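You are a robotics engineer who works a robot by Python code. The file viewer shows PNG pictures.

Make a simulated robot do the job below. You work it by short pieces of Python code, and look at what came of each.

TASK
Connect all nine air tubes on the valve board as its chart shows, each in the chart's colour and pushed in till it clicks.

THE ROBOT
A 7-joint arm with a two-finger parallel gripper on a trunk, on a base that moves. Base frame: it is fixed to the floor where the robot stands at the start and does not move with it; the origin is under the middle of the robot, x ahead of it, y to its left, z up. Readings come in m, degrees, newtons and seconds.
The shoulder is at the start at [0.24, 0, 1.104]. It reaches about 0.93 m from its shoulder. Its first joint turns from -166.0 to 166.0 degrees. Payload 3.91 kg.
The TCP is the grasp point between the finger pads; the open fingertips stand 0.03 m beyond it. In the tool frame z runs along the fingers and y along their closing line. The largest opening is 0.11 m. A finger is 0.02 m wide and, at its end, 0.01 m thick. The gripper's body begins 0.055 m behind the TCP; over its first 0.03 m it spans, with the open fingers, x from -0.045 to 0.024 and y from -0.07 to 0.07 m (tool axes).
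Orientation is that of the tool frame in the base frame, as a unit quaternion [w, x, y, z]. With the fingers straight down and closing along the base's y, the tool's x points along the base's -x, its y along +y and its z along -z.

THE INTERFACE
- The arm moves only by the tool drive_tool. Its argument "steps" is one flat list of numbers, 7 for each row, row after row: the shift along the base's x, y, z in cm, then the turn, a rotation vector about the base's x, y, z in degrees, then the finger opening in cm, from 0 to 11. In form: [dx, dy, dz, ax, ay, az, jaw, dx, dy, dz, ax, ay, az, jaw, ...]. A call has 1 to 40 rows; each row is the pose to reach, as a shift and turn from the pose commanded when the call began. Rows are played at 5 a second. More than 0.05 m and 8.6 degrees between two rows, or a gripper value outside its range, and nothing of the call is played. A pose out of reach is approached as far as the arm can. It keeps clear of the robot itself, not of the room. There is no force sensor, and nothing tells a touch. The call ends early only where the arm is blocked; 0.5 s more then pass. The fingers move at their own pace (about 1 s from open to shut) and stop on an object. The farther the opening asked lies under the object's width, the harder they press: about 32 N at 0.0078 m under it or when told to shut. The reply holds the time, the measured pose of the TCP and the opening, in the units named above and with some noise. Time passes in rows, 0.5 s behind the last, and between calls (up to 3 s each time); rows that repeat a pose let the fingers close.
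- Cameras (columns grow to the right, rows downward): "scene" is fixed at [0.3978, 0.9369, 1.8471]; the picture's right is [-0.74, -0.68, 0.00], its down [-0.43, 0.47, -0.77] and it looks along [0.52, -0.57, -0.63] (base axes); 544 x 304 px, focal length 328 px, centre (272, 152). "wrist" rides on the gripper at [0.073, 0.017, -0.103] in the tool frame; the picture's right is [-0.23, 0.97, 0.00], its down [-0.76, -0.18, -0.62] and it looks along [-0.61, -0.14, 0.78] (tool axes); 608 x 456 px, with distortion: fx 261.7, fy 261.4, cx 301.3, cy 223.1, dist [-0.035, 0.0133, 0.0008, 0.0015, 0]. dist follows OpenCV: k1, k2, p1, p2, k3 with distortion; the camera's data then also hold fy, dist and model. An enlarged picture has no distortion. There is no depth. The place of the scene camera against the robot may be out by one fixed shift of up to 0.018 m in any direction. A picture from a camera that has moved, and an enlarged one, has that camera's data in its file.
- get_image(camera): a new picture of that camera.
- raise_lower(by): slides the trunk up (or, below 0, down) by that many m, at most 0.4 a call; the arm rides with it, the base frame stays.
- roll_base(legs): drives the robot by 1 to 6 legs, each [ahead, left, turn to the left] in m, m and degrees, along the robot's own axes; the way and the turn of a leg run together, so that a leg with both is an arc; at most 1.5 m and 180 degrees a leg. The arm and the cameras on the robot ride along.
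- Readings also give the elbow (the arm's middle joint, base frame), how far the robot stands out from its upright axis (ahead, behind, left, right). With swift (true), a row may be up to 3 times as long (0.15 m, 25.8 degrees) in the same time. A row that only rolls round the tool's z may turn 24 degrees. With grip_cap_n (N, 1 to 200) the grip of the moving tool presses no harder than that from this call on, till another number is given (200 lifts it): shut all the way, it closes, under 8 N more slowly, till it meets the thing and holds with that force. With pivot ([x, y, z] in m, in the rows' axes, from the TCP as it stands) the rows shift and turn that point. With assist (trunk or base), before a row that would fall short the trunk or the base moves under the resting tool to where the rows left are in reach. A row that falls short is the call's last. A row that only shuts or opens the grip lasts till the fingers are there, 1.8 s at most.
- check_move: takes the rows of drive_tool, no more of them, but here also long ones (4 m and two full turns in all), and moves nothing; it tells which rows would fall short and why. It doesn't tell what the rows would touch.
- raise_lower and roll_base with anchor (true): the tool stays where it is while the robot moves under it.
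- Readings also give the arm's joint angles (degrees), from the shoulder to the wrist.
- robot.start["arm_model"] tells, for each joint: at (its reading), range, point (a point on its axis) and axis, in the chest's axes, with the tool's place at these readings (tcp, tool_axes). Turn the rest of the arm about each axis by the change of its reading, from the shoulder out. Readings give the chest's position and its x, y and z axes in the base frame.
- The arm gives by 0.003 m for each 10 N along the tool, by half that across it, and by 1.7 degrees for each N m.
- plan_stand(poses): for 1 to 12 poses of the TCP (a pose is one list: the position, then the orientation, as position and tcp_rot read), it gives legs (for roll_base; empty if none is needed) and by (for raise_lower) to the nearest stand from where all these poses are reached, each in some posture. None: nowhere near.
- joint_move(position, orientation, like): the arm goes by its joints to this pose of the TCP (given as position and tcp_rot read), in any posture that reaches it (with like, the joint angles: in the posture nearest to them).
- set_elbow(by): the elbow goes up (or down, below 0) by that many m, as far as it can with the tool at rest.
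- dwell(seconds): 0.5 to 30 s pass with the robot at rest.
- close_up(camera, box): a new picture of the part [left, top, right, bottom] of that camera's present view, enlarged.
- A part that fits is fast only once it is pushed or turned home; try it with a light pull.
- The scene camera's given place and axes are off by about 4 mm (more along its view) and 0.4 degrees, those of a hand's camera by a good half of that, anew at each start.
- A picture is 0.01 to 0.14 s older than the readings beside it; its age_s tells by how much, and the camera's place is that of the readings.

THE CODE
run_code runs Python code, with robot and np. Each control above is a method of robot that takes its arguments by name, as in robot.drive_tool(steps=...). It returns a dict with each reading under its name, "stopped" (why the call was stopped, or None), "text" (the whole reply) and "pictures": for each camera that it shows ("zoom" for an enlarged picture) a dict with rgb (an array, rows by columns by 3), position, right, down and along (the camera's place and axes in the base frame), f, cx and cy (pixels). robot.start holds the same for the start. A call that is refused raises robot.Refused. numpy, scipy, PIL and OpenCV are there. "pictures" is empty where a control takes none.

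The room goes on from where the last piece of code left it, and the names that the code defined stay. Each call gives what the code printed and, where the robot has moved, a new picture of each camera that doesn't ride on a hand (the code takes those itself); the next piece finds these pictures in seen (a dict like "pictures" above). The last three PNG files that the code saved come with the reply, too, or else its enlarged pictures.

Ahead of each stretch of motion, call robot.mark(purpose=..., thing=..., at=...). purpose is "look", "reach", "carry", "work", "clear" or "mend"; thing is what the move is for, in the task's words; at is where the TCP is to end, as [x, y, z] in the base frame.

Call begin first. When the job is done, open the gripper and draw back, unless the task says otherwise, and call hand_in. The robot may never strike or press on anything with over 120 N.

Request:
begin()

```text
The code runs in /workdir/runs/start0.
clock: 0.0
position: [0.4899, -0.4751, 1.0455]
tcp_rot: [0.001, 0.001, 1.0, 0.0]
opening: 0.1102
joint angles: [107.5, 96.5, -74.8, 90.5, 96.9, -105.1, -15.1]
elbow: [0.1641, -0.3496, 1.152]
trunk travel left (down, up): [-0.619, 0.064]
robot x, y, heading: [-0.0003, -0.0013, -0.1]
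stands out: [0.536, 0.34, 0.34, 0.545]
chest position: [0.1399, -0.0002, 1.1039]
chest axes: [[1.0, 0.0, 0.0], [0.0, 1.0, 0.0], [0.0, 0.0, 1.0]]
at 0 s; pictures: scene
```

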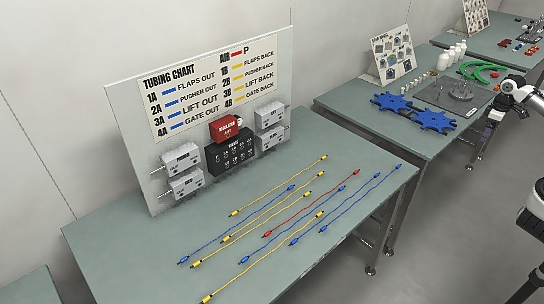

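```python
import json
from PIL import Image
print({k:(v if k!='pictures' else list(v.keys())) for k,v in robot.start.items()})
s=robot.start['pictures']['scene']
print({k:v for k,v in s.items() if k!='rgb'})
r=robot.close_up(camera='scene',box=[130,25,300,140])
print(r['text']); z=r['pictures']['zoom']; print(z['rgb'].shape,{k:v for k,v in z.items() if k!='rgb'})
Image.fromarray(z['rgb']).save('a.png')
r=robot.close_up(camera='scene',box=[140,90,300,210])
Image.fromarray(r['pictures']['zoom']['rgb']).save('b.png')
r=robot.close_up(camera='scene',box=[160,140,420,304])
Image.fromarray(r['pictures']['zoom']['rgb']).save('c.png')
```

```text
{'stopped': None, 'text': 'clock: 0.0\nposition: [0.4899, -0.4751, 1.0455]\ntcp_rot: [0.001, 0.001, 1.0, 0.0]\nopening: 0.1102\njoint angles: [107.5, 96.5, -74.8, 90.5, 96.9, -105.1, -15.1]\nelbow: [0.1641, -0.3496, 1.152]\ntrunk travel left (down, up): [-0.619, 0.064]\nrobot x, y, heading: [-0.0003, -0.0013, -0.1]\nstands out: [0.536, 0.34, 0.34, 0.545]\nchest position: [0.1399, -0.0002, 1.1039]\nchest axes: [[1.0, 0.0, 0.0], [0.0, 1.0, 0.0], [0.0, 0.0, 1.0]]', 'clock': 0.0, 'position': [0.4899, -0.4751, 1.0455], 'tcp_rot': [0.001, 0.001, 1.0, 0.0], 'opening': 0.1102, 'joint angles': [107.5, 96.5, -74.8, 90.5, 96.9, -105.1, -15.1], 'elbow': [0.1641, -0.3496, 1.152], 'trunk travel left (down, up)': [-0.619, 0.064], 'robot x, y, heading': [-0.0003, -0.0013, -0.1], 'stands out': [0.536, 0.34, 0.34, 0.545], 'chest position': [0.1399, -0.0002, 1.1039], 'chest axes': [[1.0, 0.0, 0.0], [0.0, 1.0, 0.0], [0.0, 0.0, 1.0]], 'pictures': ['scene', 'wrist'], 'arm_model': {'at': [107.47, 96.5, -74.75, 90.49, 96.88, -105.08, -15.13], 'range': [[-164.0, 164.0], [-66.0, 124.0], [-147.0, 147.0], [2.0, 147.0], [-164.0, 164.0], [-115.0, 115.0], [-172.0, 172.0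]], 'point': [[0.1, 0.0, 0.1], [0.1, 0.0, 0.0], [0.0678, -0.1024, 0.0122], [0.0254, -0.3504, 0.05], [0.1225, -0.4131, 0.084], [0.3506, -0.475, 0.1478], [0.3506, -0.475, 0.0778]], 'axis': [[0.0, 0.0, -1.0], [-0.9539, 0.3002, 0.0], [-0.2983, -0.9477, 0.1132], [-0.218, 0.1831, 0.9586], [0.9318, -0.2531, 0.2603], [-0.2621, -0.9651, -0.0002], [0.0001, 0.0002, -1.0]], 'slides': [False, False, False, False, False, False, False], 'tcp': [0.3506, -0.475, -0.0572], 'tool_axes': [[-1.0, 0.0011, -0.0001], [0.0011, 1.0, 0.0002], [0.0001, 0.0002, -1.0]]}}
{'position': array([0.3978, 0.9369, 1.8471]), 'right': array([-0.7375, -0.6753,  0.    ]), 'down': array([-0.4273,  0.4667, -0.7743]), 'along': array([ 0.5229, -0.5711, -0.6328]), 'f': 327.6, 'cx': 272.0, 'cy': 152.0, 'age_s': 0.064}
2.64 times; it has an f, cx and cy of its own
(304, 544, 3) {'position': array([0.3978, 0.9369, 1.8471]), 'right': array([-0.7375, -0.6753,  0.    ]), 'down': array([-0.4273,  0.4667, -0.7743]), 'along': array([ 0.5229, -0.5711, -0.6328]), 'f': 866.1, 'cx': 422.7, 'cy': 335.7, 'age_s': 0.064}
at 0 s; pictures: a.png, b.png, c.png
```

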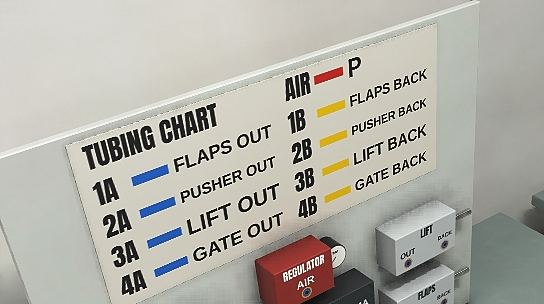

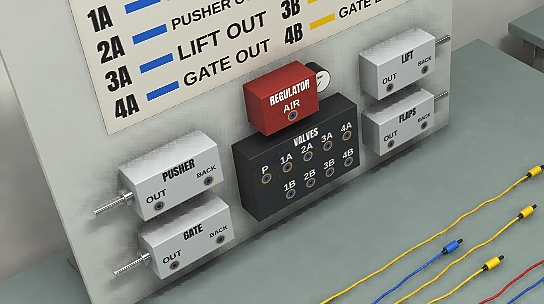

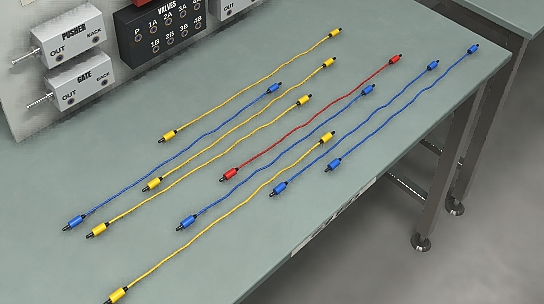

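```python
def save(p,name,scale=1):
    im=Image.fromarray(p['rgb'] if isinstance(p,dict) else p)
    if scale!=1: im=im.resize((int(im.width*scale),int(im.height*scale)),Image.LANCZOS)
    im.save(name)
w=robot.get_image(camera='wrist'); print(w['text'])
w=w['pictures']['wrist']; print({k:v for k,v in w.items() if k!='rgb'})
save(w,'a.png',1.5)
save(robot.get_image(camera='scene')['pictures']['scene'],'b.png',2.5)
Z1=robot.close_up(camera='scene',box=[190,115,281,178])['pictures']['zoom']
save(Z1,'c.png',2)
```

```text
taken
{'position': array([ 0.4171, -0.4587,  1.1502]), 'right': array([0.2289, 0.9735, 0.0014]), 'down': array([ 0.7616, -0.1799,  0.6226]), 'along': array([ 0.6062, -0.1414, -0.7826]), 'f': 261.7, 'cx': 301.3, 'cy': 223.1, 'fy': 261.4, 'dist': array([-0.035 ,  0.0133,  0.0008,  0.0015,  0.    ]), 'model': 'radial', 'age_s': 0.036}
at 0 s; pictures: a.png, b.png, c.png
```

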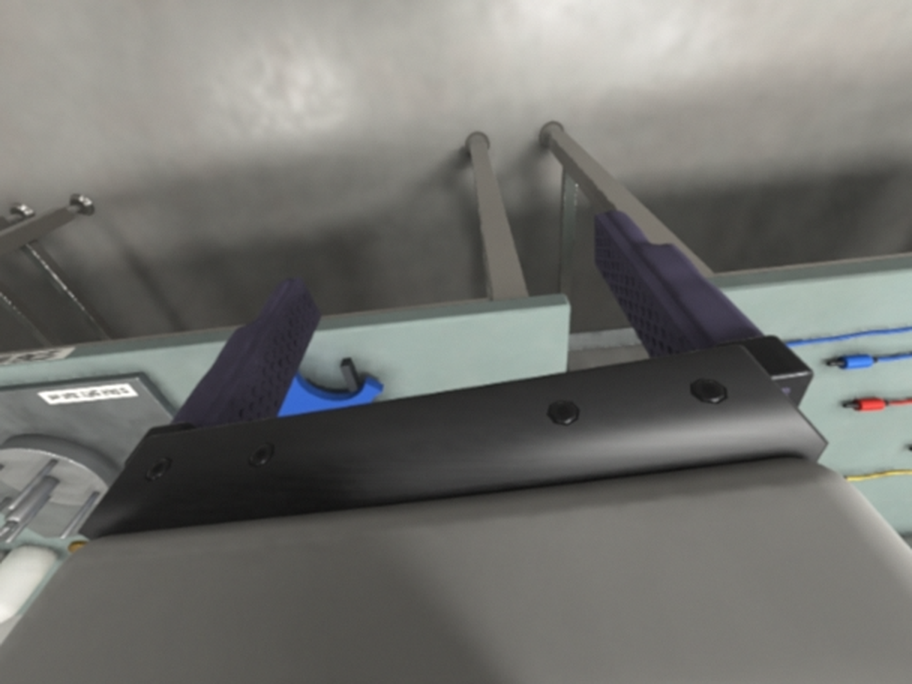

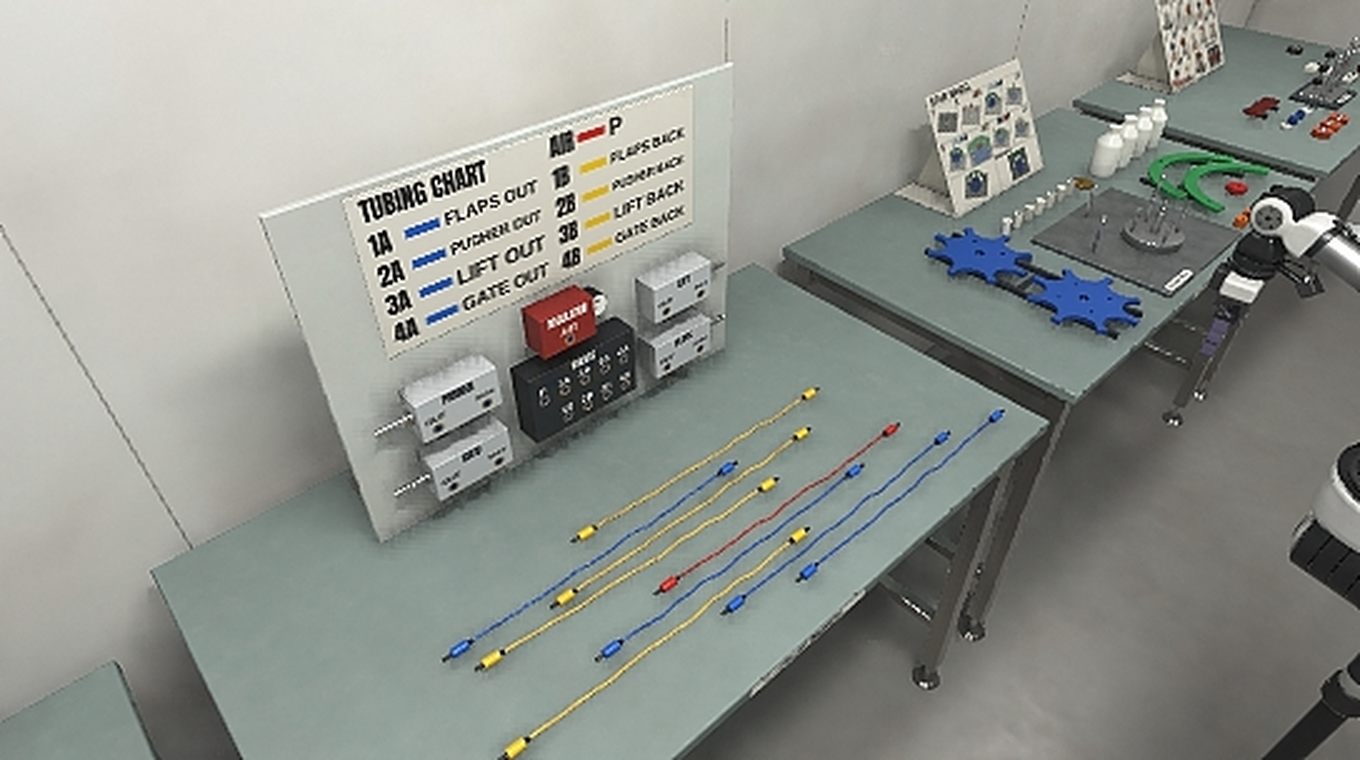

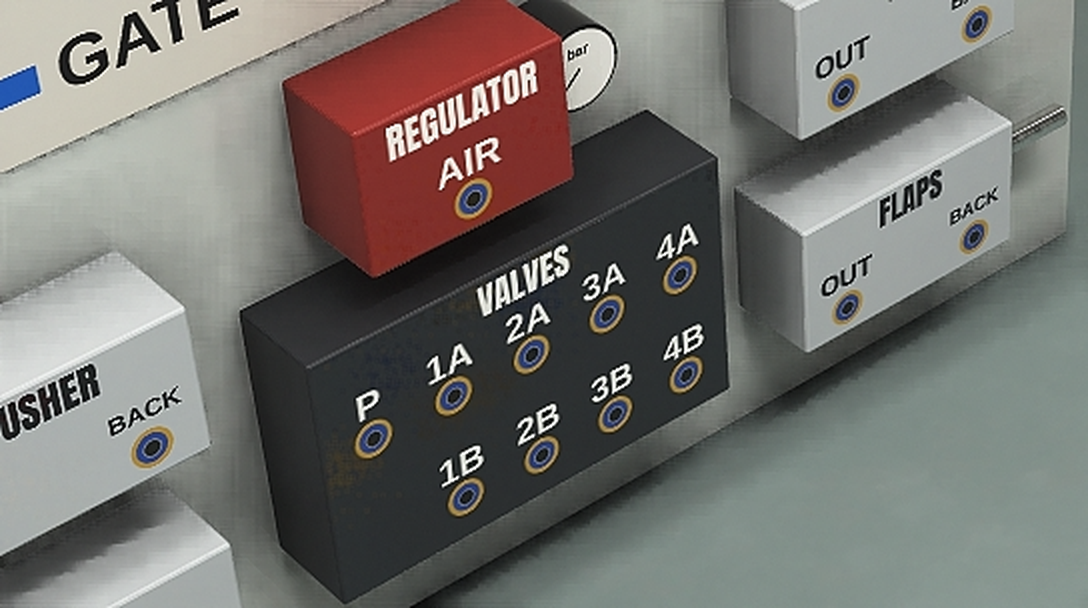

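```python
import cv2
from scipy.spatial.transform import Rotation as Rot
def ray(p,u,v):
    if 'dist' in p and p.get('dist') is not None:
        K=np.array([[p['f'],0,p['cx']],[0,p.get('fy',p['f']),p['cy']],[0,0,1]])
        x,y=cv2.undistortPoints(np.array([[[u,v]]],float),K,np.array(p['dist']))[0,0]
    else:
        x=(u-p['cx'])/p['f']; y=(v-p['cy'])/p['f']
    d=x*p['right']+y*p['down']+p['along']
    return np.array(p['position']),d/np.linalg.norm(d)
def proj(p,X):
    d=np.array(X)-p['position']; c=np.array([d@p['right'],d@p['down'],d@p['along']])
    if 'dist' in p and p.get('dist') is not None:
        K=np.array([[p['f'],0,p['cx']],[0,p.get('fy',p['f']),p['cy']],[0,0,1]])
        return cv2.projectPoints(c[None],np.zeros(3),np.zeros(3),K,np.array(p['dist']))[0][0,0]
    return np.array([p['cx']+p['f']*c[0]/c[2],p['cy']+p['f']*c[1]/c[2]])
def onplane(p,u,v,ax,val):
    o,d=ray(p,u,v); return o+d*(val-o[ax])/d[ax]
def tri(rays):
    A=np.zeros((3,3));b=np.zeros(3)
    for o,d in rays:
        M=np.eye(3)-np.outer(d,d);A+=M;b+=M@o
    X=np.linalg.solve(A,b)
    return X,[np.linalg.norm(np.cross(X-o,d)) for o,d in rays]
def zoom(cam,box): return robot.close_up(camera=cam,box=[int(round(b)) for b in box])['pictures']['zoom']
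S0=robot.get_image(camera='scene')['pictures']['scene']
ZW=zoom('wrist',[500,170,608,330]); save(ZW,'a.png',2)
ZS=zoom('scene',[335,145,426,196]); save(ZS,'b.png',2)
ZS2=zoom('scene',[170,235,261,286]); save(ZS2,'c.png',2)
```

```text
at 0 s; pictures: a.png, b.png, c.png
```

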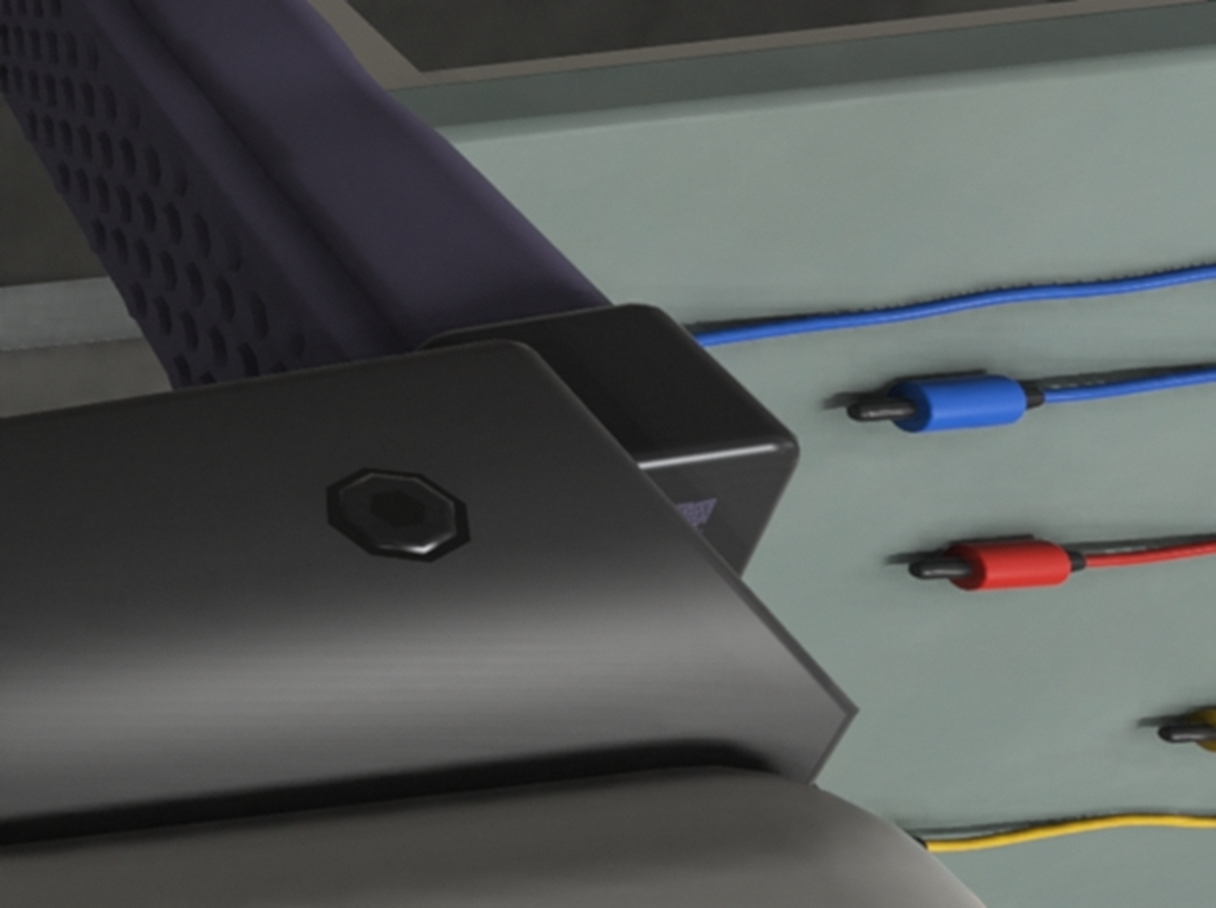

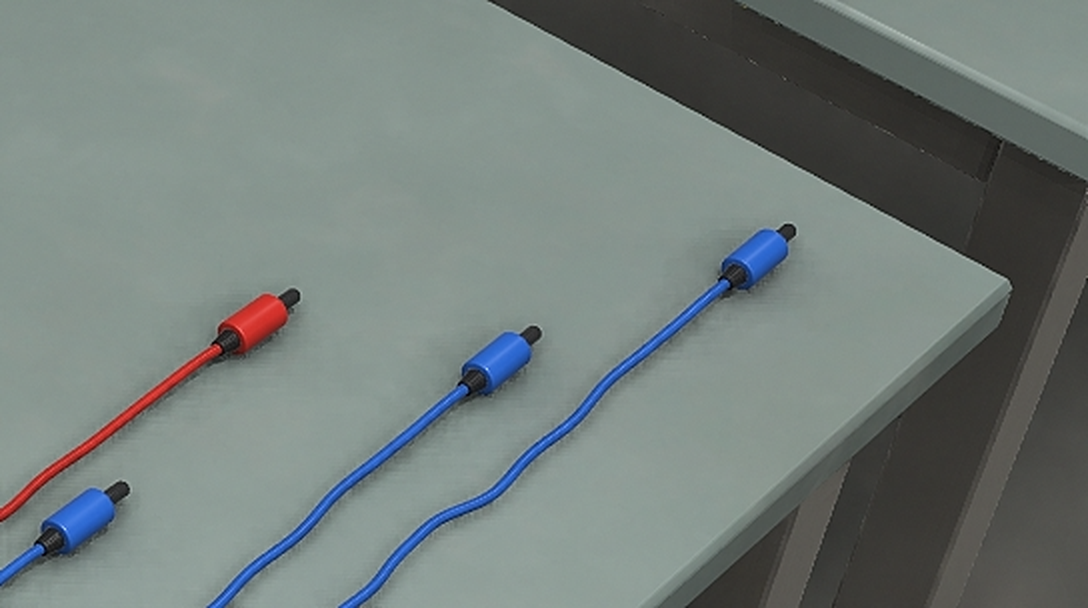

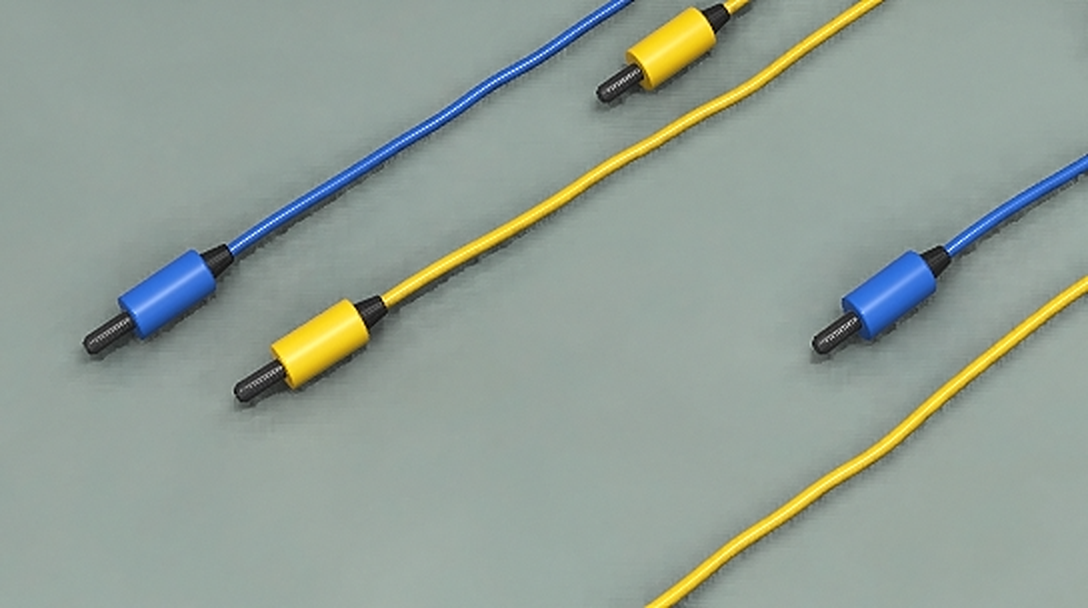

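```python
for a,b in [((960,402),(497,361)),((1010,564),(253,321)),((849,411),(539,329)),((911,569),(298,291))]:
    print(tri([ray(ZW,a[0]/2,a[1]/2),ray(ZS,b[0]/2,b[1]/2)]))
```

```text
(array([ 0.7603893 , -0.13020895,  0.87072119]), [np.float64(0.002560291658960083), np.float64(0.0025602916589599293)])
(array([ 0.83680261, -0.08904822,  0.8699638 ]), [np.float64(0.0031514861337805923), np.float64(0.0031514861337801616)])
(array([ 0.7577895 , -0.15674787,  0.87013458]), [np.float64(0.0024417694682531844), np.float64(0.002441769468253033)])
(array([ 0.83353959, -0.11534508,  0.86925917]), [np.float64(0.0030909844388364725), np.float64(0.003090984438836506)])
at 0 s; pictures: none, as the robot has not moved
```

```python
np.set_printoptions(precision=4,suppress=True)
P=lambda u,v,z=0.87: onplane(S0,u/2.5,v/2.5,2,z)
tub={'Y1':((585,533),(810,393)),'B1':((459,649),(728,467)),'Y2':((564,597),(802,433)),'Y3':((489,660),(768,484)),'R':((668,584),(890,430)),'B2':((610,650),(854,470)),'Y4':((515,748),(799,534)),'B3':((734,604),(941,437)),'B4':((808,572),(995,416))}
for k,(a,b) in tub.items():
    A=P(*a);B=P(*b);print(k,A,B,np.linalg.norm(A-B))
for n,uv in {'tabFR':(1049,422),'tabBR':(756,263),'tabBL':(152,571),'front':(680,758),'boardL':(383,541),'boardR':(725,348)}.items(): print(n,P(*uv,0.86))
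# plug dims
for uv in [(85,350),(130,320),(205,268),(232,254)]: print(onplane(ZS2,uv[0]/2,uv[1]/2,2,0.87))
Z2=zoom('scene',[140,135,231,205]); save(Z2,'a.png',2)
Z3=zoom('scene',[230,92,321,155]); save(Z3,'b.png',2)
```

```text
Y1 [1.0622 0.4272 0.87  ] [ 1.0022 -0.0793  0.87  ] 0.5099636992609731
B1 [1.0384 0.6774 0.87  ] [0.9912 0.1702 0.87  ] 0.5094293818750674
Y2 [0.9973 0.5267 0.87  ] [0.9492 0.0191 0.87  ] 0.5099039943941536
Y3 [0.9953 0.6603 0.87  ] [0.9182 0.1559 0.87  ] 0.5102772969990358
R [0.9034 0.4103 0.87  ] [ 0.8399 -0.0915  0.87  ] 0.5058177301333187
B2 [0.8875 0.5413 0.87  ] [0.8323 0.0341 0.87  ] 0.5102000036128476
Y4 [0.8755 0.7124 0.87  ] [0.8188 0.207  0.87  ] 0.5085513613389705
B3 [0.8113 0.3723 0.87  ] [ 0.7651 -0.1357  0.87  ] 0.5101710533985921
B4 [0.7667 0.2563 0.87  ] [ 0.7208 -0.2504  0.87  ] 0.5087944699241204
tabFR [ 0.6454 -0.3128  0.86  ]
tabBR [ 1.3723 -0.3872  0.86  ]
tabBL [1.4885 0.9043 0.86  ]
front [0.7225 0.5823 0.86  ]
boardL [1.286  0.6421 0.86  ]
boardR [ 1.2154 -0.0893  0.86  ]
[1.0398 0.7028 0.87  ]
[1.0384 0.6888 0.87  ]
[1.0365 0.6646 0.87  ]
[1.0345 0.6567 0.87  ]
at 0 s; pictures: a.png, b.png
```

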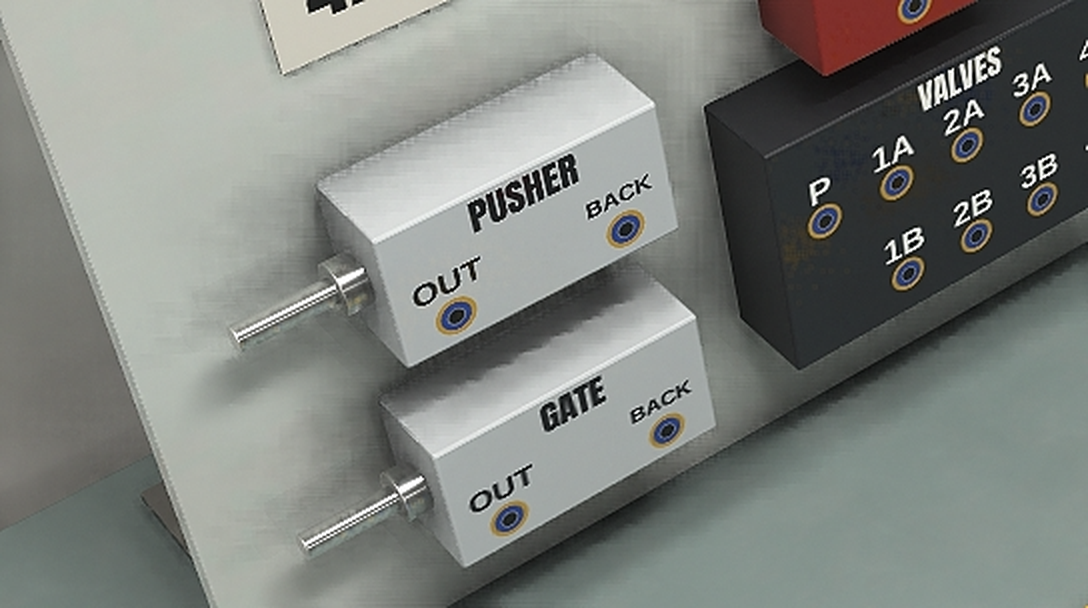

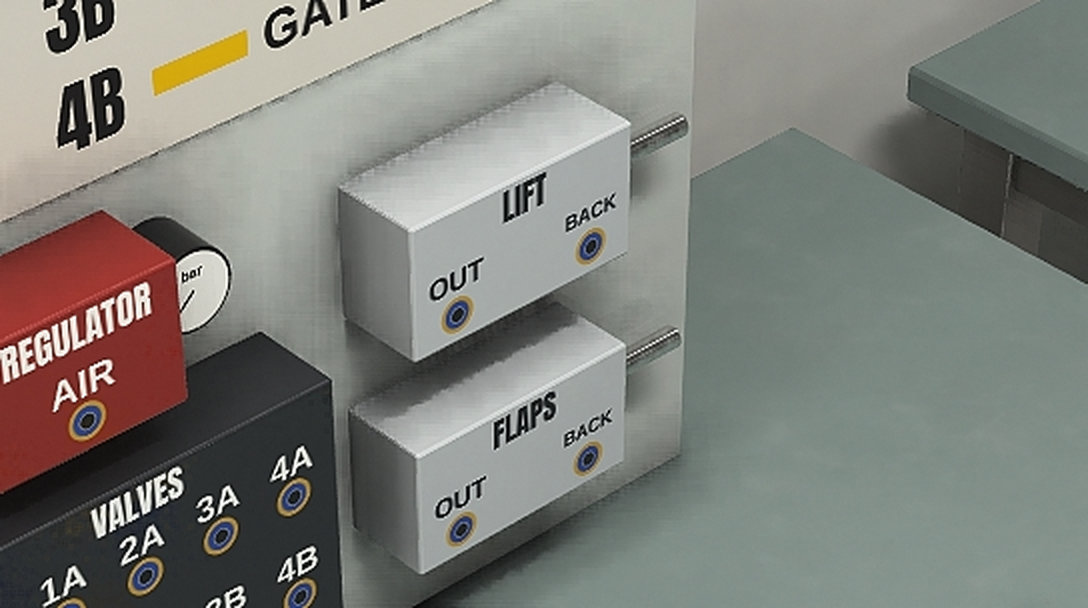

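```python
ang=np.radians(-5.5); n=np.array([np.cos(ang),np.sin(ang),0]); l=np.array([-np.sin(ang),np.cos(ang),0]); up=np.array([0,0,1.])
def T(X): X=np.array(X); return np.array([X@n,X@l,X[2]])
def on_a(p,u,v,a):
    o,d=ray(p,u,v); return o+d*(a-o@n)/(d@n)
print(T(P(383,541,.86)),T(P(725,348,.86)))
aB=1.218
print('top',T(on_a(S0,261/2.5,219/2.5,aB)),T(on_a(S0,733/2.5,66/2.5,aB)))
# block depth
for p,bk,fr in [(Z1,(241,312),(309,365)),(Z1,(284,80),(354,134)),(Z2,(318,187),(376,242)),(Z3,(339,186),(412,232)),(Z3,(350,409),(418,456))]:
    B=on_a(p,bk[0]/2,bk[1]/2,aB); F=onplane(p,fr[0]/2,fr[1]/2,2,B[2]); print(T(B),T(F))
for k,(a,b) in tub.items(): print(k,T(P(*a)),T(P(*b)))
for nme,uv in {'tabFR':(1049,422),'front':(680,758)}.items(): print(nme,T(P(*uv,0.86)))
G=zoom('scene',[460,70,544,150]); save(G,'a.png',2.5)
save(zoom('wrist',[100,110,560,330]),'b.png',2)
```

```text
[1.2185 0.7624 0.86  ] [1.2184 0.0276 0.86  ]
top [1.218  0.7707 1.4133] [1.218  0.0375 1.417 ]
[1.218  0.502  1.0603] [1.1717 0.5006 1.0603]
[1.218  0.4676 1.1566] [1.1699 0.4681 1.1566]
[1.218  0.6769 1.1124] [1.1719 0.6758 1.1124]
[1.218  0.2482 1.1168] [1.1695 0.2484 1.1168]
[1.218  0.2471 0.9974] [1.1704 0.2472 0.9974]
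Y1 [1.0163 0.527  0.87  ] [1.0052 0.0172 0.87  ]
B1 [0.9686 0.7738 0.87  ] [0.9704 0.2644 0.87  ]
Y2 [0.9422 0.6198 0.87  ] [0.943  0.1099 0.87  ]
Y3 [0.9274 0.7527 0.87  ] [0.899  0.2432 0.87  ]
R [0.8599 0.495  0.87  ] [ 0.8448 -0.0106  0.87  ]
B2 [0.8315 0.6239 0.87  ] [0.8252 0.1137 0.87  ]
Y4 [0.8032 0.793  0.87  ] [0.7952 0.2845 0.87  ]
B3 [0.7719 0.4484 0.87  ] [ 0.7746 -0.0618  0.87  ]
B4 [0.7386 0.3286 0.87  ] [ 0.7415 -0.1802  0.87  ]
tabFR [ 0.6724 -0.2495  0.86  ]
front [0.6633 0.6489 0.86  ]
at 0 s; pictures: a.png, b.png
```

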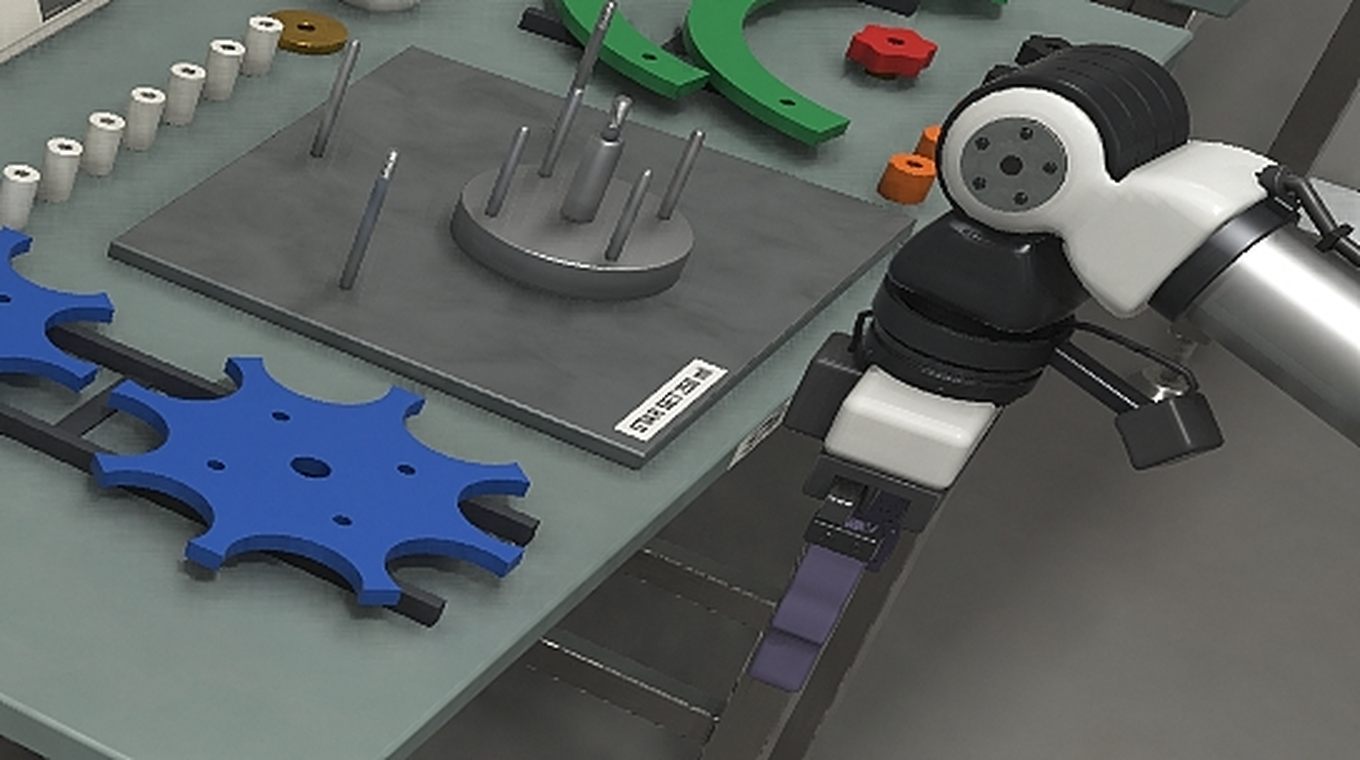

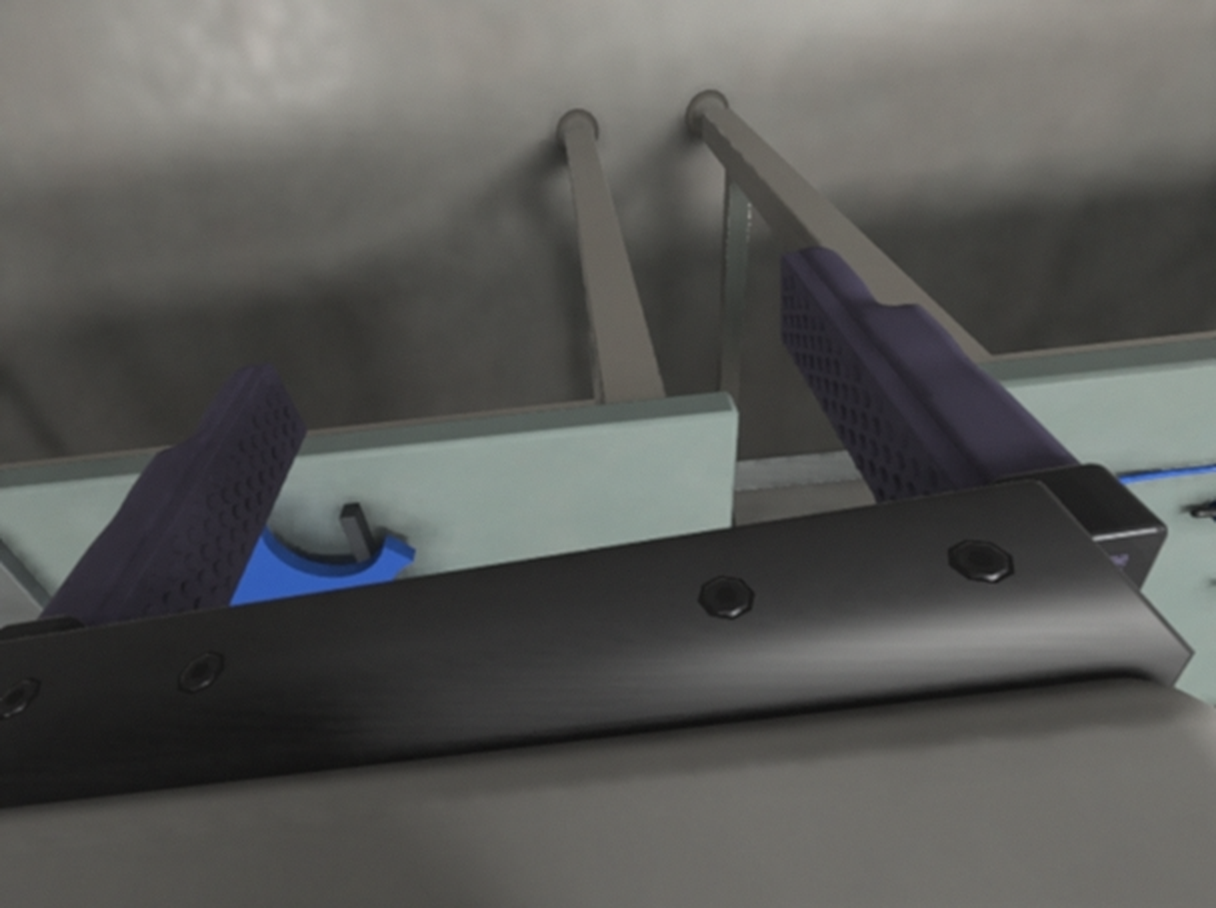

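```python
aF=1.171
pp={'P':(Z1,373,438),'1A':(Z1,453,396),'2A':(Z1,532,354),'3A':(Z1,607,314),'4A':(Z1,680,274),'1B':(Z1,466,497),'2B':(Z1,541,455),'3B':(Z1,615,413),'4B':(Z1,686,374),'AIR':(Z1,473,199),
'PO':(Z2,456,315),'PB':(Z2,625,229),'GO':(Z2,510,518),'GB':(Z2,667,430),'LO':(Z3,457,314),'LB':(Z3,590,246),'FO':(Z3,461,528),'FB':(Z3,588,458)}
port0={k:T(on_a(p,u/2,v/2,aF)) for k,(p,u,v) in pp.items()}
for k,v in port0.items(): print(k,v)
# finger tip corners in tool frame from wrist picture
W0=w
def qR(q): return Rot.from_quat([q[1],q[2],q[3],q[0]]).as_matrix()
def Rq(R): q=Rot.from_matrix(R).as_quat(); return [float(q[3]),float(q[0]),float(q[1]),float(q[2])]
R0=qR(robot.start['tcp_rot']);p0=np.array(robot.start['position'])
print('cam in tool',R0.T@(W0['position']-p0),R0.T@W0['right'],R0.T@W0['down'],R0.T@W0['along'])
ZF=zoom('wrist',[100,110,560,330])
for uv,y in [((783,255),0.055),((781,345),0.055),((273,366),-0.055),((307,430),-0.055)]:
    o,d=ray(ZF,uv[0]/2,uv[1]/2); o=R0.T@(o-p0); d=R0.T@d; print(o+d*(y-o[1])/d[1])
am=robot.start['arm_model']
AT=np.array(am['at']);PT=np.array(am['point']);AX=np.array(am['axis']);RG=np.array(am['range'])
TC=np.array(am['tcp']);TA=np.array(am['tool_axes']).T
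def fk(q,all=False):
    R=np.eye(3);t=np.zeros(3);pts=[];axs=[]
    for i in range(7):
        pts.append(R@PT[i]+t);axs.append(R@AX[i])
        Ri=Rot.from_rotvec(AX[i]/np.linalg.norm(AX[i])*np.radians(q[i]-AT[i])).as_matrix()
        t=t+R@(PT[i]-Ri@PT[i]);R=R@Ri
    return (R@TC+t,R@TA,np.array(pts),np.array(axs)) if all else (R@TC+t,R@TA)
print(fk(np.zeros(7),True))
```

```text
P [1.171  0.4772 1.0096]
1A [1.171  0.4374 1.0095]
2A [1.171  0.3968 1.0097]
3A [1.171  0.357  1.0099]
4A [1.171  0.3171 1.0108]
1B [1.171  0.4368 0.9533]
2B [1.171  0.3971 0.9538]
3B [1.171  0.3567 0.9546]
4B [1.171  0.3168 0.9546]
AIR [1.171  0.4178 1.1006]
PO [1.171  0.6523 1.0597]
PB [1.171  0.5726 1.0598]
GO [1.171  0.6512 0.9392]
GB [1.171  0.5714 0.9398]
LO [1.171  0.2227 1.0624]
LB [1.171  0.1431 1.0628]
FO [1.171  0.2219 0.9428]
FB [1.171  0.1417 0.9427]
cam in tool [ 0.0726  0.0163 -0.1048] [-0.227   0.974  -0.0009] [-0.7632 -0.1784 -0.6211] [-0.6049 -0.1402  0.7838]
[0.0083 0.055  0.0333]
[-0.0145  0.055   0.0352]
[ 0.0132 -0.055   0.0223]
[-0.004  -0.055   0.0221]
(array([ 0.1  , -0.   , -0.925]), array([[-1.    , -0.0002, -0.    ],
       [-0.0002,  1.    , -0.0001],
       [ 0.    , -0.0001, -1.    ]]), array([[ 0.1   ,  0.    ,  0.1   ],
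       [ 0.1   ,  0.    ,  0.    ],
       [ 0.1   ,  0.    , -0.108 ],
       [ 0.1352, -0.    , -0.36  ],
       [ 0.1   ,  0.    , -0.4752],
       [ 0.1001,  0.    , -0.72  ],
       [ 0.1   ,  0.    , -0.79  ]]), array([[ 0.    ,  0.    , -1.    ],
       [ 0.    , -1.    ,  0.    ],
       [ 0.    , -0.    , -1.    ],
       [ 0.0001, -1.    ,  0.    ],
       [ 0.0001, -0.0001, -1.    ],
       [ 0.0002, -1.0001,  0.0001],
       [-0.    , -0.0001, -1.    ]]))
at 0 s; pictures: 016_zoom.png
```

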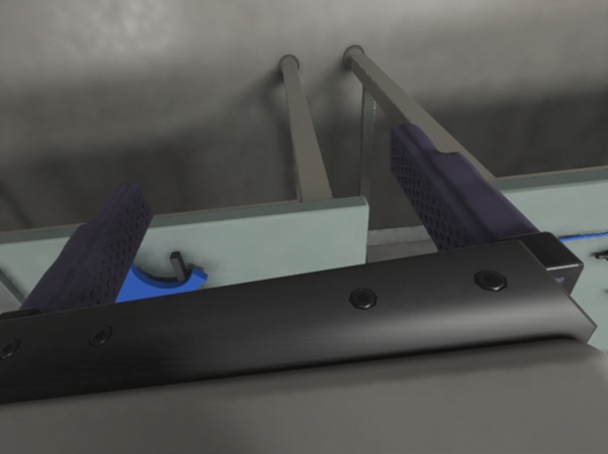

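```python
from scipy.optimize import least_squares
def B(a,b,z): return a*n+b*l+z*up
def toolR(psi,th):
    # psi: heading of plug (deg, base frame), th: pitch from vertical
    f=np.array([np.cos(np.radians(psi)),np.sin(np.radians(psi)),0]);t=np.radians(th)
    z=np.sin(t)*f-np.cos(t)*up; x=-np.cos(t)*f-np.sin(t)*up
    return np.column_stack([x,np.cross(z,x),z])
def ik_family(p,R,N=72):
    # chest frame. returns list of (swivel,q,elbow)
    S=np.array([.1,0,0]);Wc=p-0.205*R[:,2];d=Wc-S;D=np.linalg.norm(d)
    L=np.hypot(.36,.0352);off=np.arctan2(.0352,.36)
    if D>=2*L: return []
    half=np.arccos(D/2/L)
    out=[]
    u=d/D;e1=up-u*(u@up);e1/=np.linalg.norm(e1);e2=np.cross(u,e1)
    for sw in np.linspace(-180,180,N,endpoint=False):
        e=np.cos(np.radians(sw))*e1+np.sin(np.radians(sw))*e2
        E=S+d/2+e*L*np.sin(half)
        q4=2*(half-off)*1
        # at zero pose elbow offset is +x and the forearm bends to +x: elbow sticks out at -x side
        q4=2*(half+off)
        a1=half+off
        ua=np.cos(a1)*u+np.sin(a1)*e; xa=np.sin(a1)*u-np.cos(a1)*e
        Ru=np.column_stack([xa,np.cross(-ua,xa),-ua])
        for sgn in (1,):
            A=Rot.from_matrix(Ru).as_euler('ZYZ',degrees=True)
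            qa=[-(A[0]+180),A[1],-(A[2]+180)]
            Rf=Ru@Rot.from_rotvec([0,-q4,0]).as_matrix()
            Rw=Rf.T@R@np.diag([-1,1,-1.])
            Bq=Rot.from_matrix(Rw).as_euler('ZYZ',degrees=True)
            for qb in ([-Bq[0],-Bq[1],-Bq[2]],[-(Bq[0]+180),Bq[1],-(Bq[2]+180)]):
                q=np.array(qa+[np.degrees(q4)]+qb);q=(q+180)%360-180
                out.append((sw,q,E,np.min(np.minimum(q-RG[:,0],RG[:,1]-q))))
    return out
pt,Rt=fk(AT)
fam=ik_family(pt,Rt,360)
best=min(fam,key=lambda x:np.abs(x[1]-AT).max());print(best,fk(best[1])[0],pt)
import warnings;warnings.filterwarnings('ignore')
def rng(a,b,z,psi,th,sa,sb,sz):
    R=toolR(psi,th);p=np.array([a,b,z])-0.03*R[:,2]-np.array([sa-0.1,sb,sz])
    f=[x for x in ik_family(p,R) if x[3]>3 and x[1][5]<0 and x[2][2]+sz>0.97]
    return ' '.join('%d'%x[0] for x in f)
for sa,sz in [(0.44,1.104),(0.44,1.165)]:
  print('---',sa,sz)
  for k in ['GO','PO','AIR','1B','LB','FB']:
    v=port0[k];print(k,rng(v[0]-0.012,v[1],v[2],0,35,sa,0.40,sz))
  for k,(a,b) in tub.items():
    A=T(P(*a));Bb=T(P(*b))
    print(k,'L',rng(*A,90,35,sa,0.4,sz),'| R',rng(*Bb,-90,35,sa,0.4,sz))
```

```text
(np.float64(96.0), array([ 107.4887,   96.6215,  -74.8654,   90.461 ,   96.9928, -104.9732,
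        -15.1621]), array([ 0.0253, -0.3503,  0.0506]), np.float64(10.026835540256869)) [ 0.3506 -0.4751 -0.0571] [ 0.3506 -0.475  -0.0572]
--- 0.44 1.104
GO -145 -140 -135 -130 -125 -120 -115 -110 -105 -100 -95 -90 -85 -80 -75 -70 -65 -60 -55 -50 -45 -40 -35 35 40 45 50 55 60 65 70 75 80 85 90 95 100 105 110 115 120 125 130 135 140 145
PO -180 -175 -170 -165 -160 -155 -150 -145 -140 -135 -130 -125 -120 -115 -110 -105 -100 -95 -90 -85 -80 -75 -70 -65 -60 -55 55 60 65 70 75 80 85 90 95 100 105 110 115 120 125 130 135 140 145 150 155 160 165 170 175
AIR -180 -175 -170 -165 -160 -155 -150 -145 -140 -135 -130 -125 -120 -115 -110 -105 -100 -95 -90 -85 -80 -75 -70 -65 65 70 75 80 85 90 95 100 105 110 115 120 125 130 135 140 145 150 155 160 165 170 175
1B -135 -130 -125 -120 -115 -110 -105 -100 -95 -90 -85 -80 -75 -70 -65 -60 -55 -50 50 55 60 65 70 75 80 85 90 95 100 105 110 115 120 125 130 135
LB -180 -175 -170 -165 -160 -155 -150 -145 -140 -135 -130 -125 -120 -115 -110 -105 -100 -95 -90 -85 -80 -75 -70 -65 -60 -55 55 60 65 70 75 80 85 90 95 100 105 110 115 120 125 130 135 140 145 150 155 160 165 170 175
FB -150 -145 -140 -135 -130 -125 -120 -115 -110 -105 -100 -95 -90 -85 -80 -75 -70 -65 -60 -55 -50 -45 -40 -35 35 40 45 50 55 60 65 70 75 80 85 90 95 100 105 110 115 120 125 130 135 140 145 150
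Y1 L -90 -85 -80 -75 -70 -65 -60 -55 -50 -45 -40 -35 50 55 60 65 70 75 80 85 90 95 100 105 110 115 120 | R -125 -120 -115 -110 -105 -100 -95 -90 -85 -80 -75 -70 -65 -60 -55 -50 35 40 45 50 55 60 65 70 75 80 85 90 95 100 105 110 115 120 125
B1 L -120 -115 -110 -105 -100 -95 -90 -85 -80 -75 -70 -65 -60 -55 -50 -45 -40 -35 45 50 55 60 65 70 75 80 85 90 95 100 105 110 115 120 | R -115 -110 -105 -100 -95 -90 -85 -80 -75 -70 -65 -60 -55 -50 45 50 55 60 65 70 75 80 85
Y2 L -90 -85 -80 -75 -70 -65 -60 -55 -50 -45 45 50 55 60 65 70 75 80 85 90 95 100 105 110 115 | R -115 -110 -105 -100 -95 -90 -85 -80 -75 -70 -65 -60 -55 -50 -45 45 50 55 60 65 70 75 80 85 90 95 100
Y3 L -110 -105 -100 -95 -90 -85 -80 -75 -70 -65 -60 -55 -50 -45 -40 45 50 55 60 65 70 75 80 85 90 95 100 105 110 115 | R -110 -105 -100 -95 -90 -85 -80 -75 -70 -65 -60 -55 -50 50 55 60 65 70 75 80 85
R L -80 -75 -70 -65 -60 -55 -50 50 55 60 65 70 75 80 85 90 95 100 105 110 | R -115 -110 -105 -100 -95 -90 -85 -80 -75 -70 -65 -60 -55 -50 -45 45 50 55 60 65 70 75 80 85 90 95 100 105 110 115
B2 L -85 -80 -75 -70 -65 -60 -55 -50 50 55 60 65 70 75 80 85 90 95 100 105 110 | R -110 -105 -100 -95 -90 -85 -80 -75 -70 -65 -60 -55 -50 50 55 60 65 70 75 80 85 90
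Y4 L -105 -100 -95 -90 -85 -80 -75 -70 -65 -60 -55 -50 50 55 60 65 70 75 80 85 90 95 100 105 110 | R -110 -105 -100 -95 -90 -85 -80 -75 -70 -65 -60 -55 55 60 65 70 75 80
B3 L 55 60 65 70 75 80 85 90 95 100 105 110 | R -110 -105 -100 -95 -90 -85 -80 -75 -70 -65 -60 -55 -50 50 55 60 65 70 75 80 85 90 95 100 105 110
B4 L 55 60 65 70 75 80 85 90 95 100 105 110 | R -115 -110 -105 -100 -95 -90 -85 -80 -75 -70 -65 -60 -55 -50 -45 -40 40 45 50 55 60 65 70 75 80 85 90 95 100 105 110 115
--- 0.44 1.165
GO -180 -175 -170 -165 -160 -155 -150 -145 -140 -135 -130 -125 -120 -115 -110 -105 -100 -95 -90 -85 -80 -75 -70 -65 -60 -55 -50 -45 -40 -35 35 40 45 50 55 60 65 70 75 80 85 90 95 100 105 110 115 120 125 130 135 140 145 150 155 160 165 170 175
PO -180 -175 -170 -165 -160 -155 -150 -145 -140 -135 -130 -125 -120 -115 -110 -105 -100 -95 -90 -85 -80 -75 -70 -65 -60 -55 -50 -45 45 50 55 60 65 70 75 80 85 90 95 100 105 110 115 120 125 130 135 140 145 150 155 160 165 170 175
AIR -180 -175 -170 -165 -160 -155 -150 -145 -140 -135 -130 -125 -120 -115 -110 -105 -100 -95 -90 -85 -80 -75 -70 -65 -60 60 65 70 75 80 85 90 95 100 105 110 115 120 125 130 135 140 145 150 155 160 165 170 175
1B -150 -145 -140 -135 -130 -125 -120 -115 -110 -105 -100 -95 -90 -85 -80 -75 -70 -65 -60 -55 -50 -45 -40 40 45 50 55 60 65 70 75 80 85 90 95 100 105 110 115 120 125 130 135 140 145 150
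LB -180 -175 -170 -165 -160 -155 -150 -145 -140 -135 -130 -125 -120 -115 -110 -105 -100 -95 -90 -85 -80 -75 -70 -65 -60 -55 -50 -45 45 50 55 60 65 70 75 80 85 90 95 100 105 110 115 120 125 130 135 140 145 150 155 160 165 170 175
FB -180 -175 -170 -165 -160 -155 -150 -145 -140 -135 -130 -125 -120 -115 -110 -105 -100 -95 -90 -85 -80 -75 -70 -65 -60 -55 -50 -45 -40 -35 35 40 45 50 55 60 65 70 75 80 85 90 95 100 105 110 115 120 125 130 135 140 145 150 155 160 165 170 175
Y1 L -100 -95 -90 -85 -80 -75 -70 -65 -60 -55 -50 -45 -40 -35 50 55 60 65 70 75 80 85 90 95 100 105 110 115 120 125 130 | R -140 -135 -130 -125 -120 -115 -110 -105 -100 -95 -90 -85 -80 -75 -70 -65 -60 -55 -50 35 40 45 50 55 60 65 70 75 80 85 90 95 100 105 110 115 120 125 130 135 140
B1 L -130 -125 -120 -115 -110 -105 -100 -95 -90 -85 -80 -75 -70 -65 -60 -55 -50 -45 -40 -35 45 50 55 60 65 70 75 80 85 90 95 100 105 110 115 120 125 130 | R -125 -120 -115 -110 -105 -100 -95 -90 -85 -80 -75 -70 -65 -60 -55 -50 35 40 45 50 55 60 65 70 75 80 85 90 95
Y2 L -100 -95 -90 -85 -80 -75 -70 -65 -60 -55 -50 -45 -40 -35 45 50 55 60 65 70 75 80 85 90 95 100 105 110 115 120 125 | R -125 -120 -115 -110 -105 -100 -95 -90 -85 -80 -75 -70 -65 -60 -55 -50 -45 35 40 45 50 55 60 65 70 75 80 85 90 95 100 105 110
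Y3 L -125 -120 -115 -110 -105 -100 -95 -90 -85 -80 -75 -70 -65 -60 -55 -50 -45 -40 -35 45 50 55 60 65 70 75 80 85 90 95 100 105 110 115 120 125 | R -120 -115 -110 -105 -100 -95 -90 -85 -80 -75 -70 -65 -60 -55 -50 -45 40 45 50 55 60 65 70 75 80 85 90
R L -85 -80 -75 -70 -65 -60 -55 -50 -45 -40 45 50 55 60 65 70 75 80 85 90 95 100 105 110 115 120 | R -120 -115 -110 -105 -100 -95 -90 -85 -80 -75 -70 -65 -60 -55 -50 -45 -40 35 40 45 50 55 60 65 70 75 80 85 90 95 100 105 110 115 120
B2 L -90 -85 -80 -75 -70 -65 -60 -55 -50 -45 45 50 55 60 65 70 75 80 85 90 95 100 105 110 115 120 | R -120 -115 -110 -105 -100 -95 -90 -85 -80 -75 -70 -65 -60 -55 -50 -45 45 50 55 60 65 70 75 80 85 90 95 100
Y4 L -120 -115 -110 -105 -100 -95 -90 -85 -80 -75 -70 -65 -60 -55 -50 -45 -40 40 45 50 55 60 65 70 75 80 85 90 95 100 105 110 115 120 | R -115 -110 -105 -100 -95 -90 -85 -80 -75 -70 -65 -60 -55 -50 -45 45 50 55 60 65 70 75 80 85
B3 L 45 50 55 60 65 70 75 80 85 90 95 100 105 110 115 | R -120 -115 -110 -105 -100 -95 -90 -85 -80 -75 -70 -65 -60 -55 -50 -45 -40 40 45 50 55 60 65 70 75 80 85 90 95 100 105 110 115 120
B4 L -80 -75 -70 -65 -60 45 50 55 60 65 70 75 80 85 90 95 100 105 110 115 | R -125 -120 -115 -110 -105 -100 -95 -90 -85 -80 -75 -70 -65 -60 -55 -50 -45 -40 -35 35 40 45 50 55 60 65 70 75 80 85 90 95 100 105 110 115 120 125
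at 0 s; pictures: none, as the robot has not moved
```

```python
ims=[robot.get_image(camera='wrist') for i in range(6)]
print(ims[0].keys())
print(np.array([i['pictures']['wrist']['position'] for i in ims]));print(np.array([i['pictures']['wrist']['along'] for i in ims]))
tgt=B(0.20,0.40,0)
c,s_=np.cos(np.radians(2.75)),np.sin(np.radians(2.75))
leg=[float(c*tgt[0]-s_*tgt[1]),float(s_*tgt[0]+c*tgt[1]),-5.5]
robot.mark(purpose='reach',thing='first yellow air tube',at=[float(x) for x in B(0.69,-0.075,1.045)])
r=robot.roll_base(legs=[leg]);print(r['text'])
last=r
W1=robot.get_image(camera='wrist')['pictures']['wrist'];save(W1,'a.png',2)
```

```text
dict_keys(['stopped', 'text', 'taken', 'pictures'])
[[ 0.4171 -0.4587  1.1502]
 [ 0.4171 -0.4587  1.1502]
 [ 0.4171 -0.4587  1.1502]
 [ 0.4171 -0.4587  1.1502]
 [ 0.4171 -0.4587  1.1502]
 [ 0.4171 -0.4587  1.1502]]
[[ 0.6062 -0.1414 -0.7826]
 [ 0.6062 -0.1414 -0.7826]
 [ 0.6062 -0.1414 -0.7826]
 [ 0.6062 -0.1414 -0.7826]
 [ 0.6062 -0.1414 -0.7826]
 [ 0.6062 -0.1414 -0.7826]]
clock: 3.8
position: [0.681, -0.1478, 1.0468]
tcp_rot: [0.0, 0.048, 0.999, 0.0]
opening: 0.1102
joint angles: [107.5, 96.5, -74.8, 90.5, 96.9, -105.1, -15.1]
elbow: [0.3699, 0.0042, 1.1543]
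trunk travel left (down, up): [-0.619, 0.064]
robot x, y, heading: [0.2423, 0.3721, -5.9]
stands out: [0.536, 0.34, 0.34, 0.545]
chest position: [0.3781, 0.3583, 1.1046]
chest axes: [[0.9955, -0.0952, -0.0001], [0.0952, 0.9955, -0.0001], [0.0001, 0.0, 1.0]]
at 4 s; pictures: scene, a.png
```

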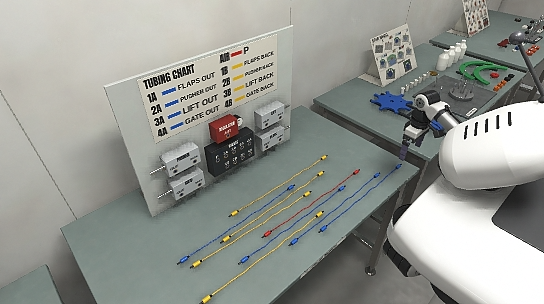

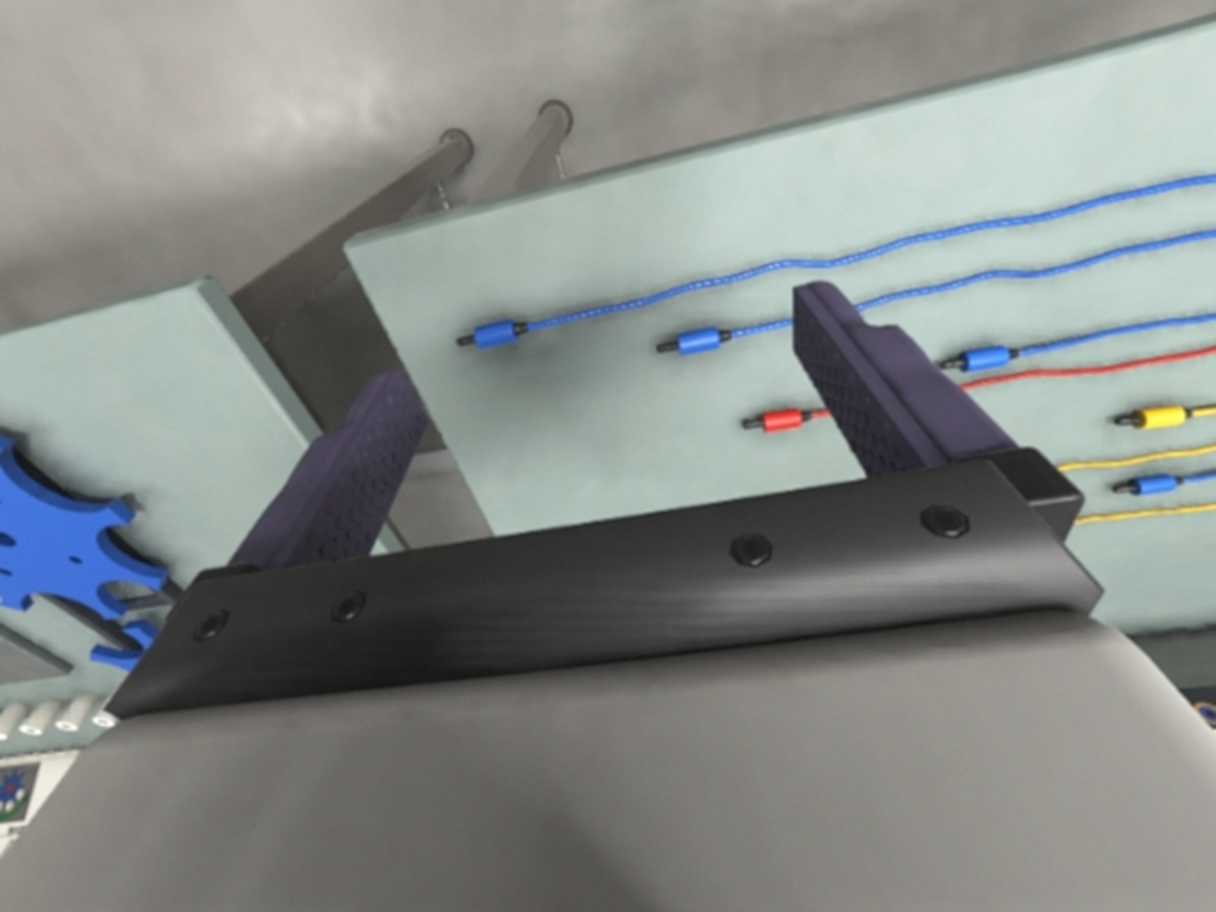

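```python
def pose_of(r): return np.array(r['position']),qR(r['tcp_rot'])
def camR(p): return np.column_stack([p['right'],p['down'],p['along']])
p1,R1=pose_of(last)
print('cam in tool',R1.T@(W1['position']-p1),(R1.T@camR(W1)).T)
def fk_base(r):
    p,R=fk(np.array(r['joint angles']));C=np.array(r['chest axes']).T
    return np.array(r['chest position'])+C@p,C@R
for r_,Wp in [(robot.start,W0),(last,W1)]:
    pf,Rf=fk_base(r_);print('fk',pf,r_['position'],Rf.T@(Wp['position']-pf))
def zoomat(cam,p,X,w=102):
    u,v=proj(p,X);H,Wd=p['rgb'].shape[:2];h=w*H/Wd
    u=np.clip(u,w/2,Wd-w/2);v=np.clip(v,h/2,H-h/2)
    return zoom(cam,[u-w/2,v-h/2,u+w/2,v+h/2])
ZA=zoom('wrist',[196,130,298,206]);ZB=zoom('wrist',[320,150,422,226])
save(ZA,'a.png',2);save(ZB,'b.png',2)
print({k:v for k,v in ZA.items() if k!='rgb'})
```

```text
cam in tool [ 0.073   0.0166 -0.1033] [[-0.2295  0.9733 -0.0012]
 [-0.7616 -0.1804 -0.6226]
 [-0.6062 -0.142   0.7826]]
fk [ 0.4901 -0.4752  1.0464] [0.4899, -0.4751, 1.0455] [ 0.0732  0.0164 -0.1037]
fk [ 0.6815 -0.1479  1.0471] [0.681, -0.1478, 1.0468] [ 0.0737  0.0166 -0.1029]
{'position': array([ 0.6099, -0.1243,  1.1501]), 'right': array([0.3218, 0.9468, 0.0012]), 'down': array([ 0.7408, -0.2526,  0.6226]), 'along': array([ 0.5898, -0.1995, -0.7826]), 'f': 1539.8, 'cx': 627.3, 'cy': 554.9, 'age_s': 0.047}
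at 4 s; pictures: a.png, b.png
```

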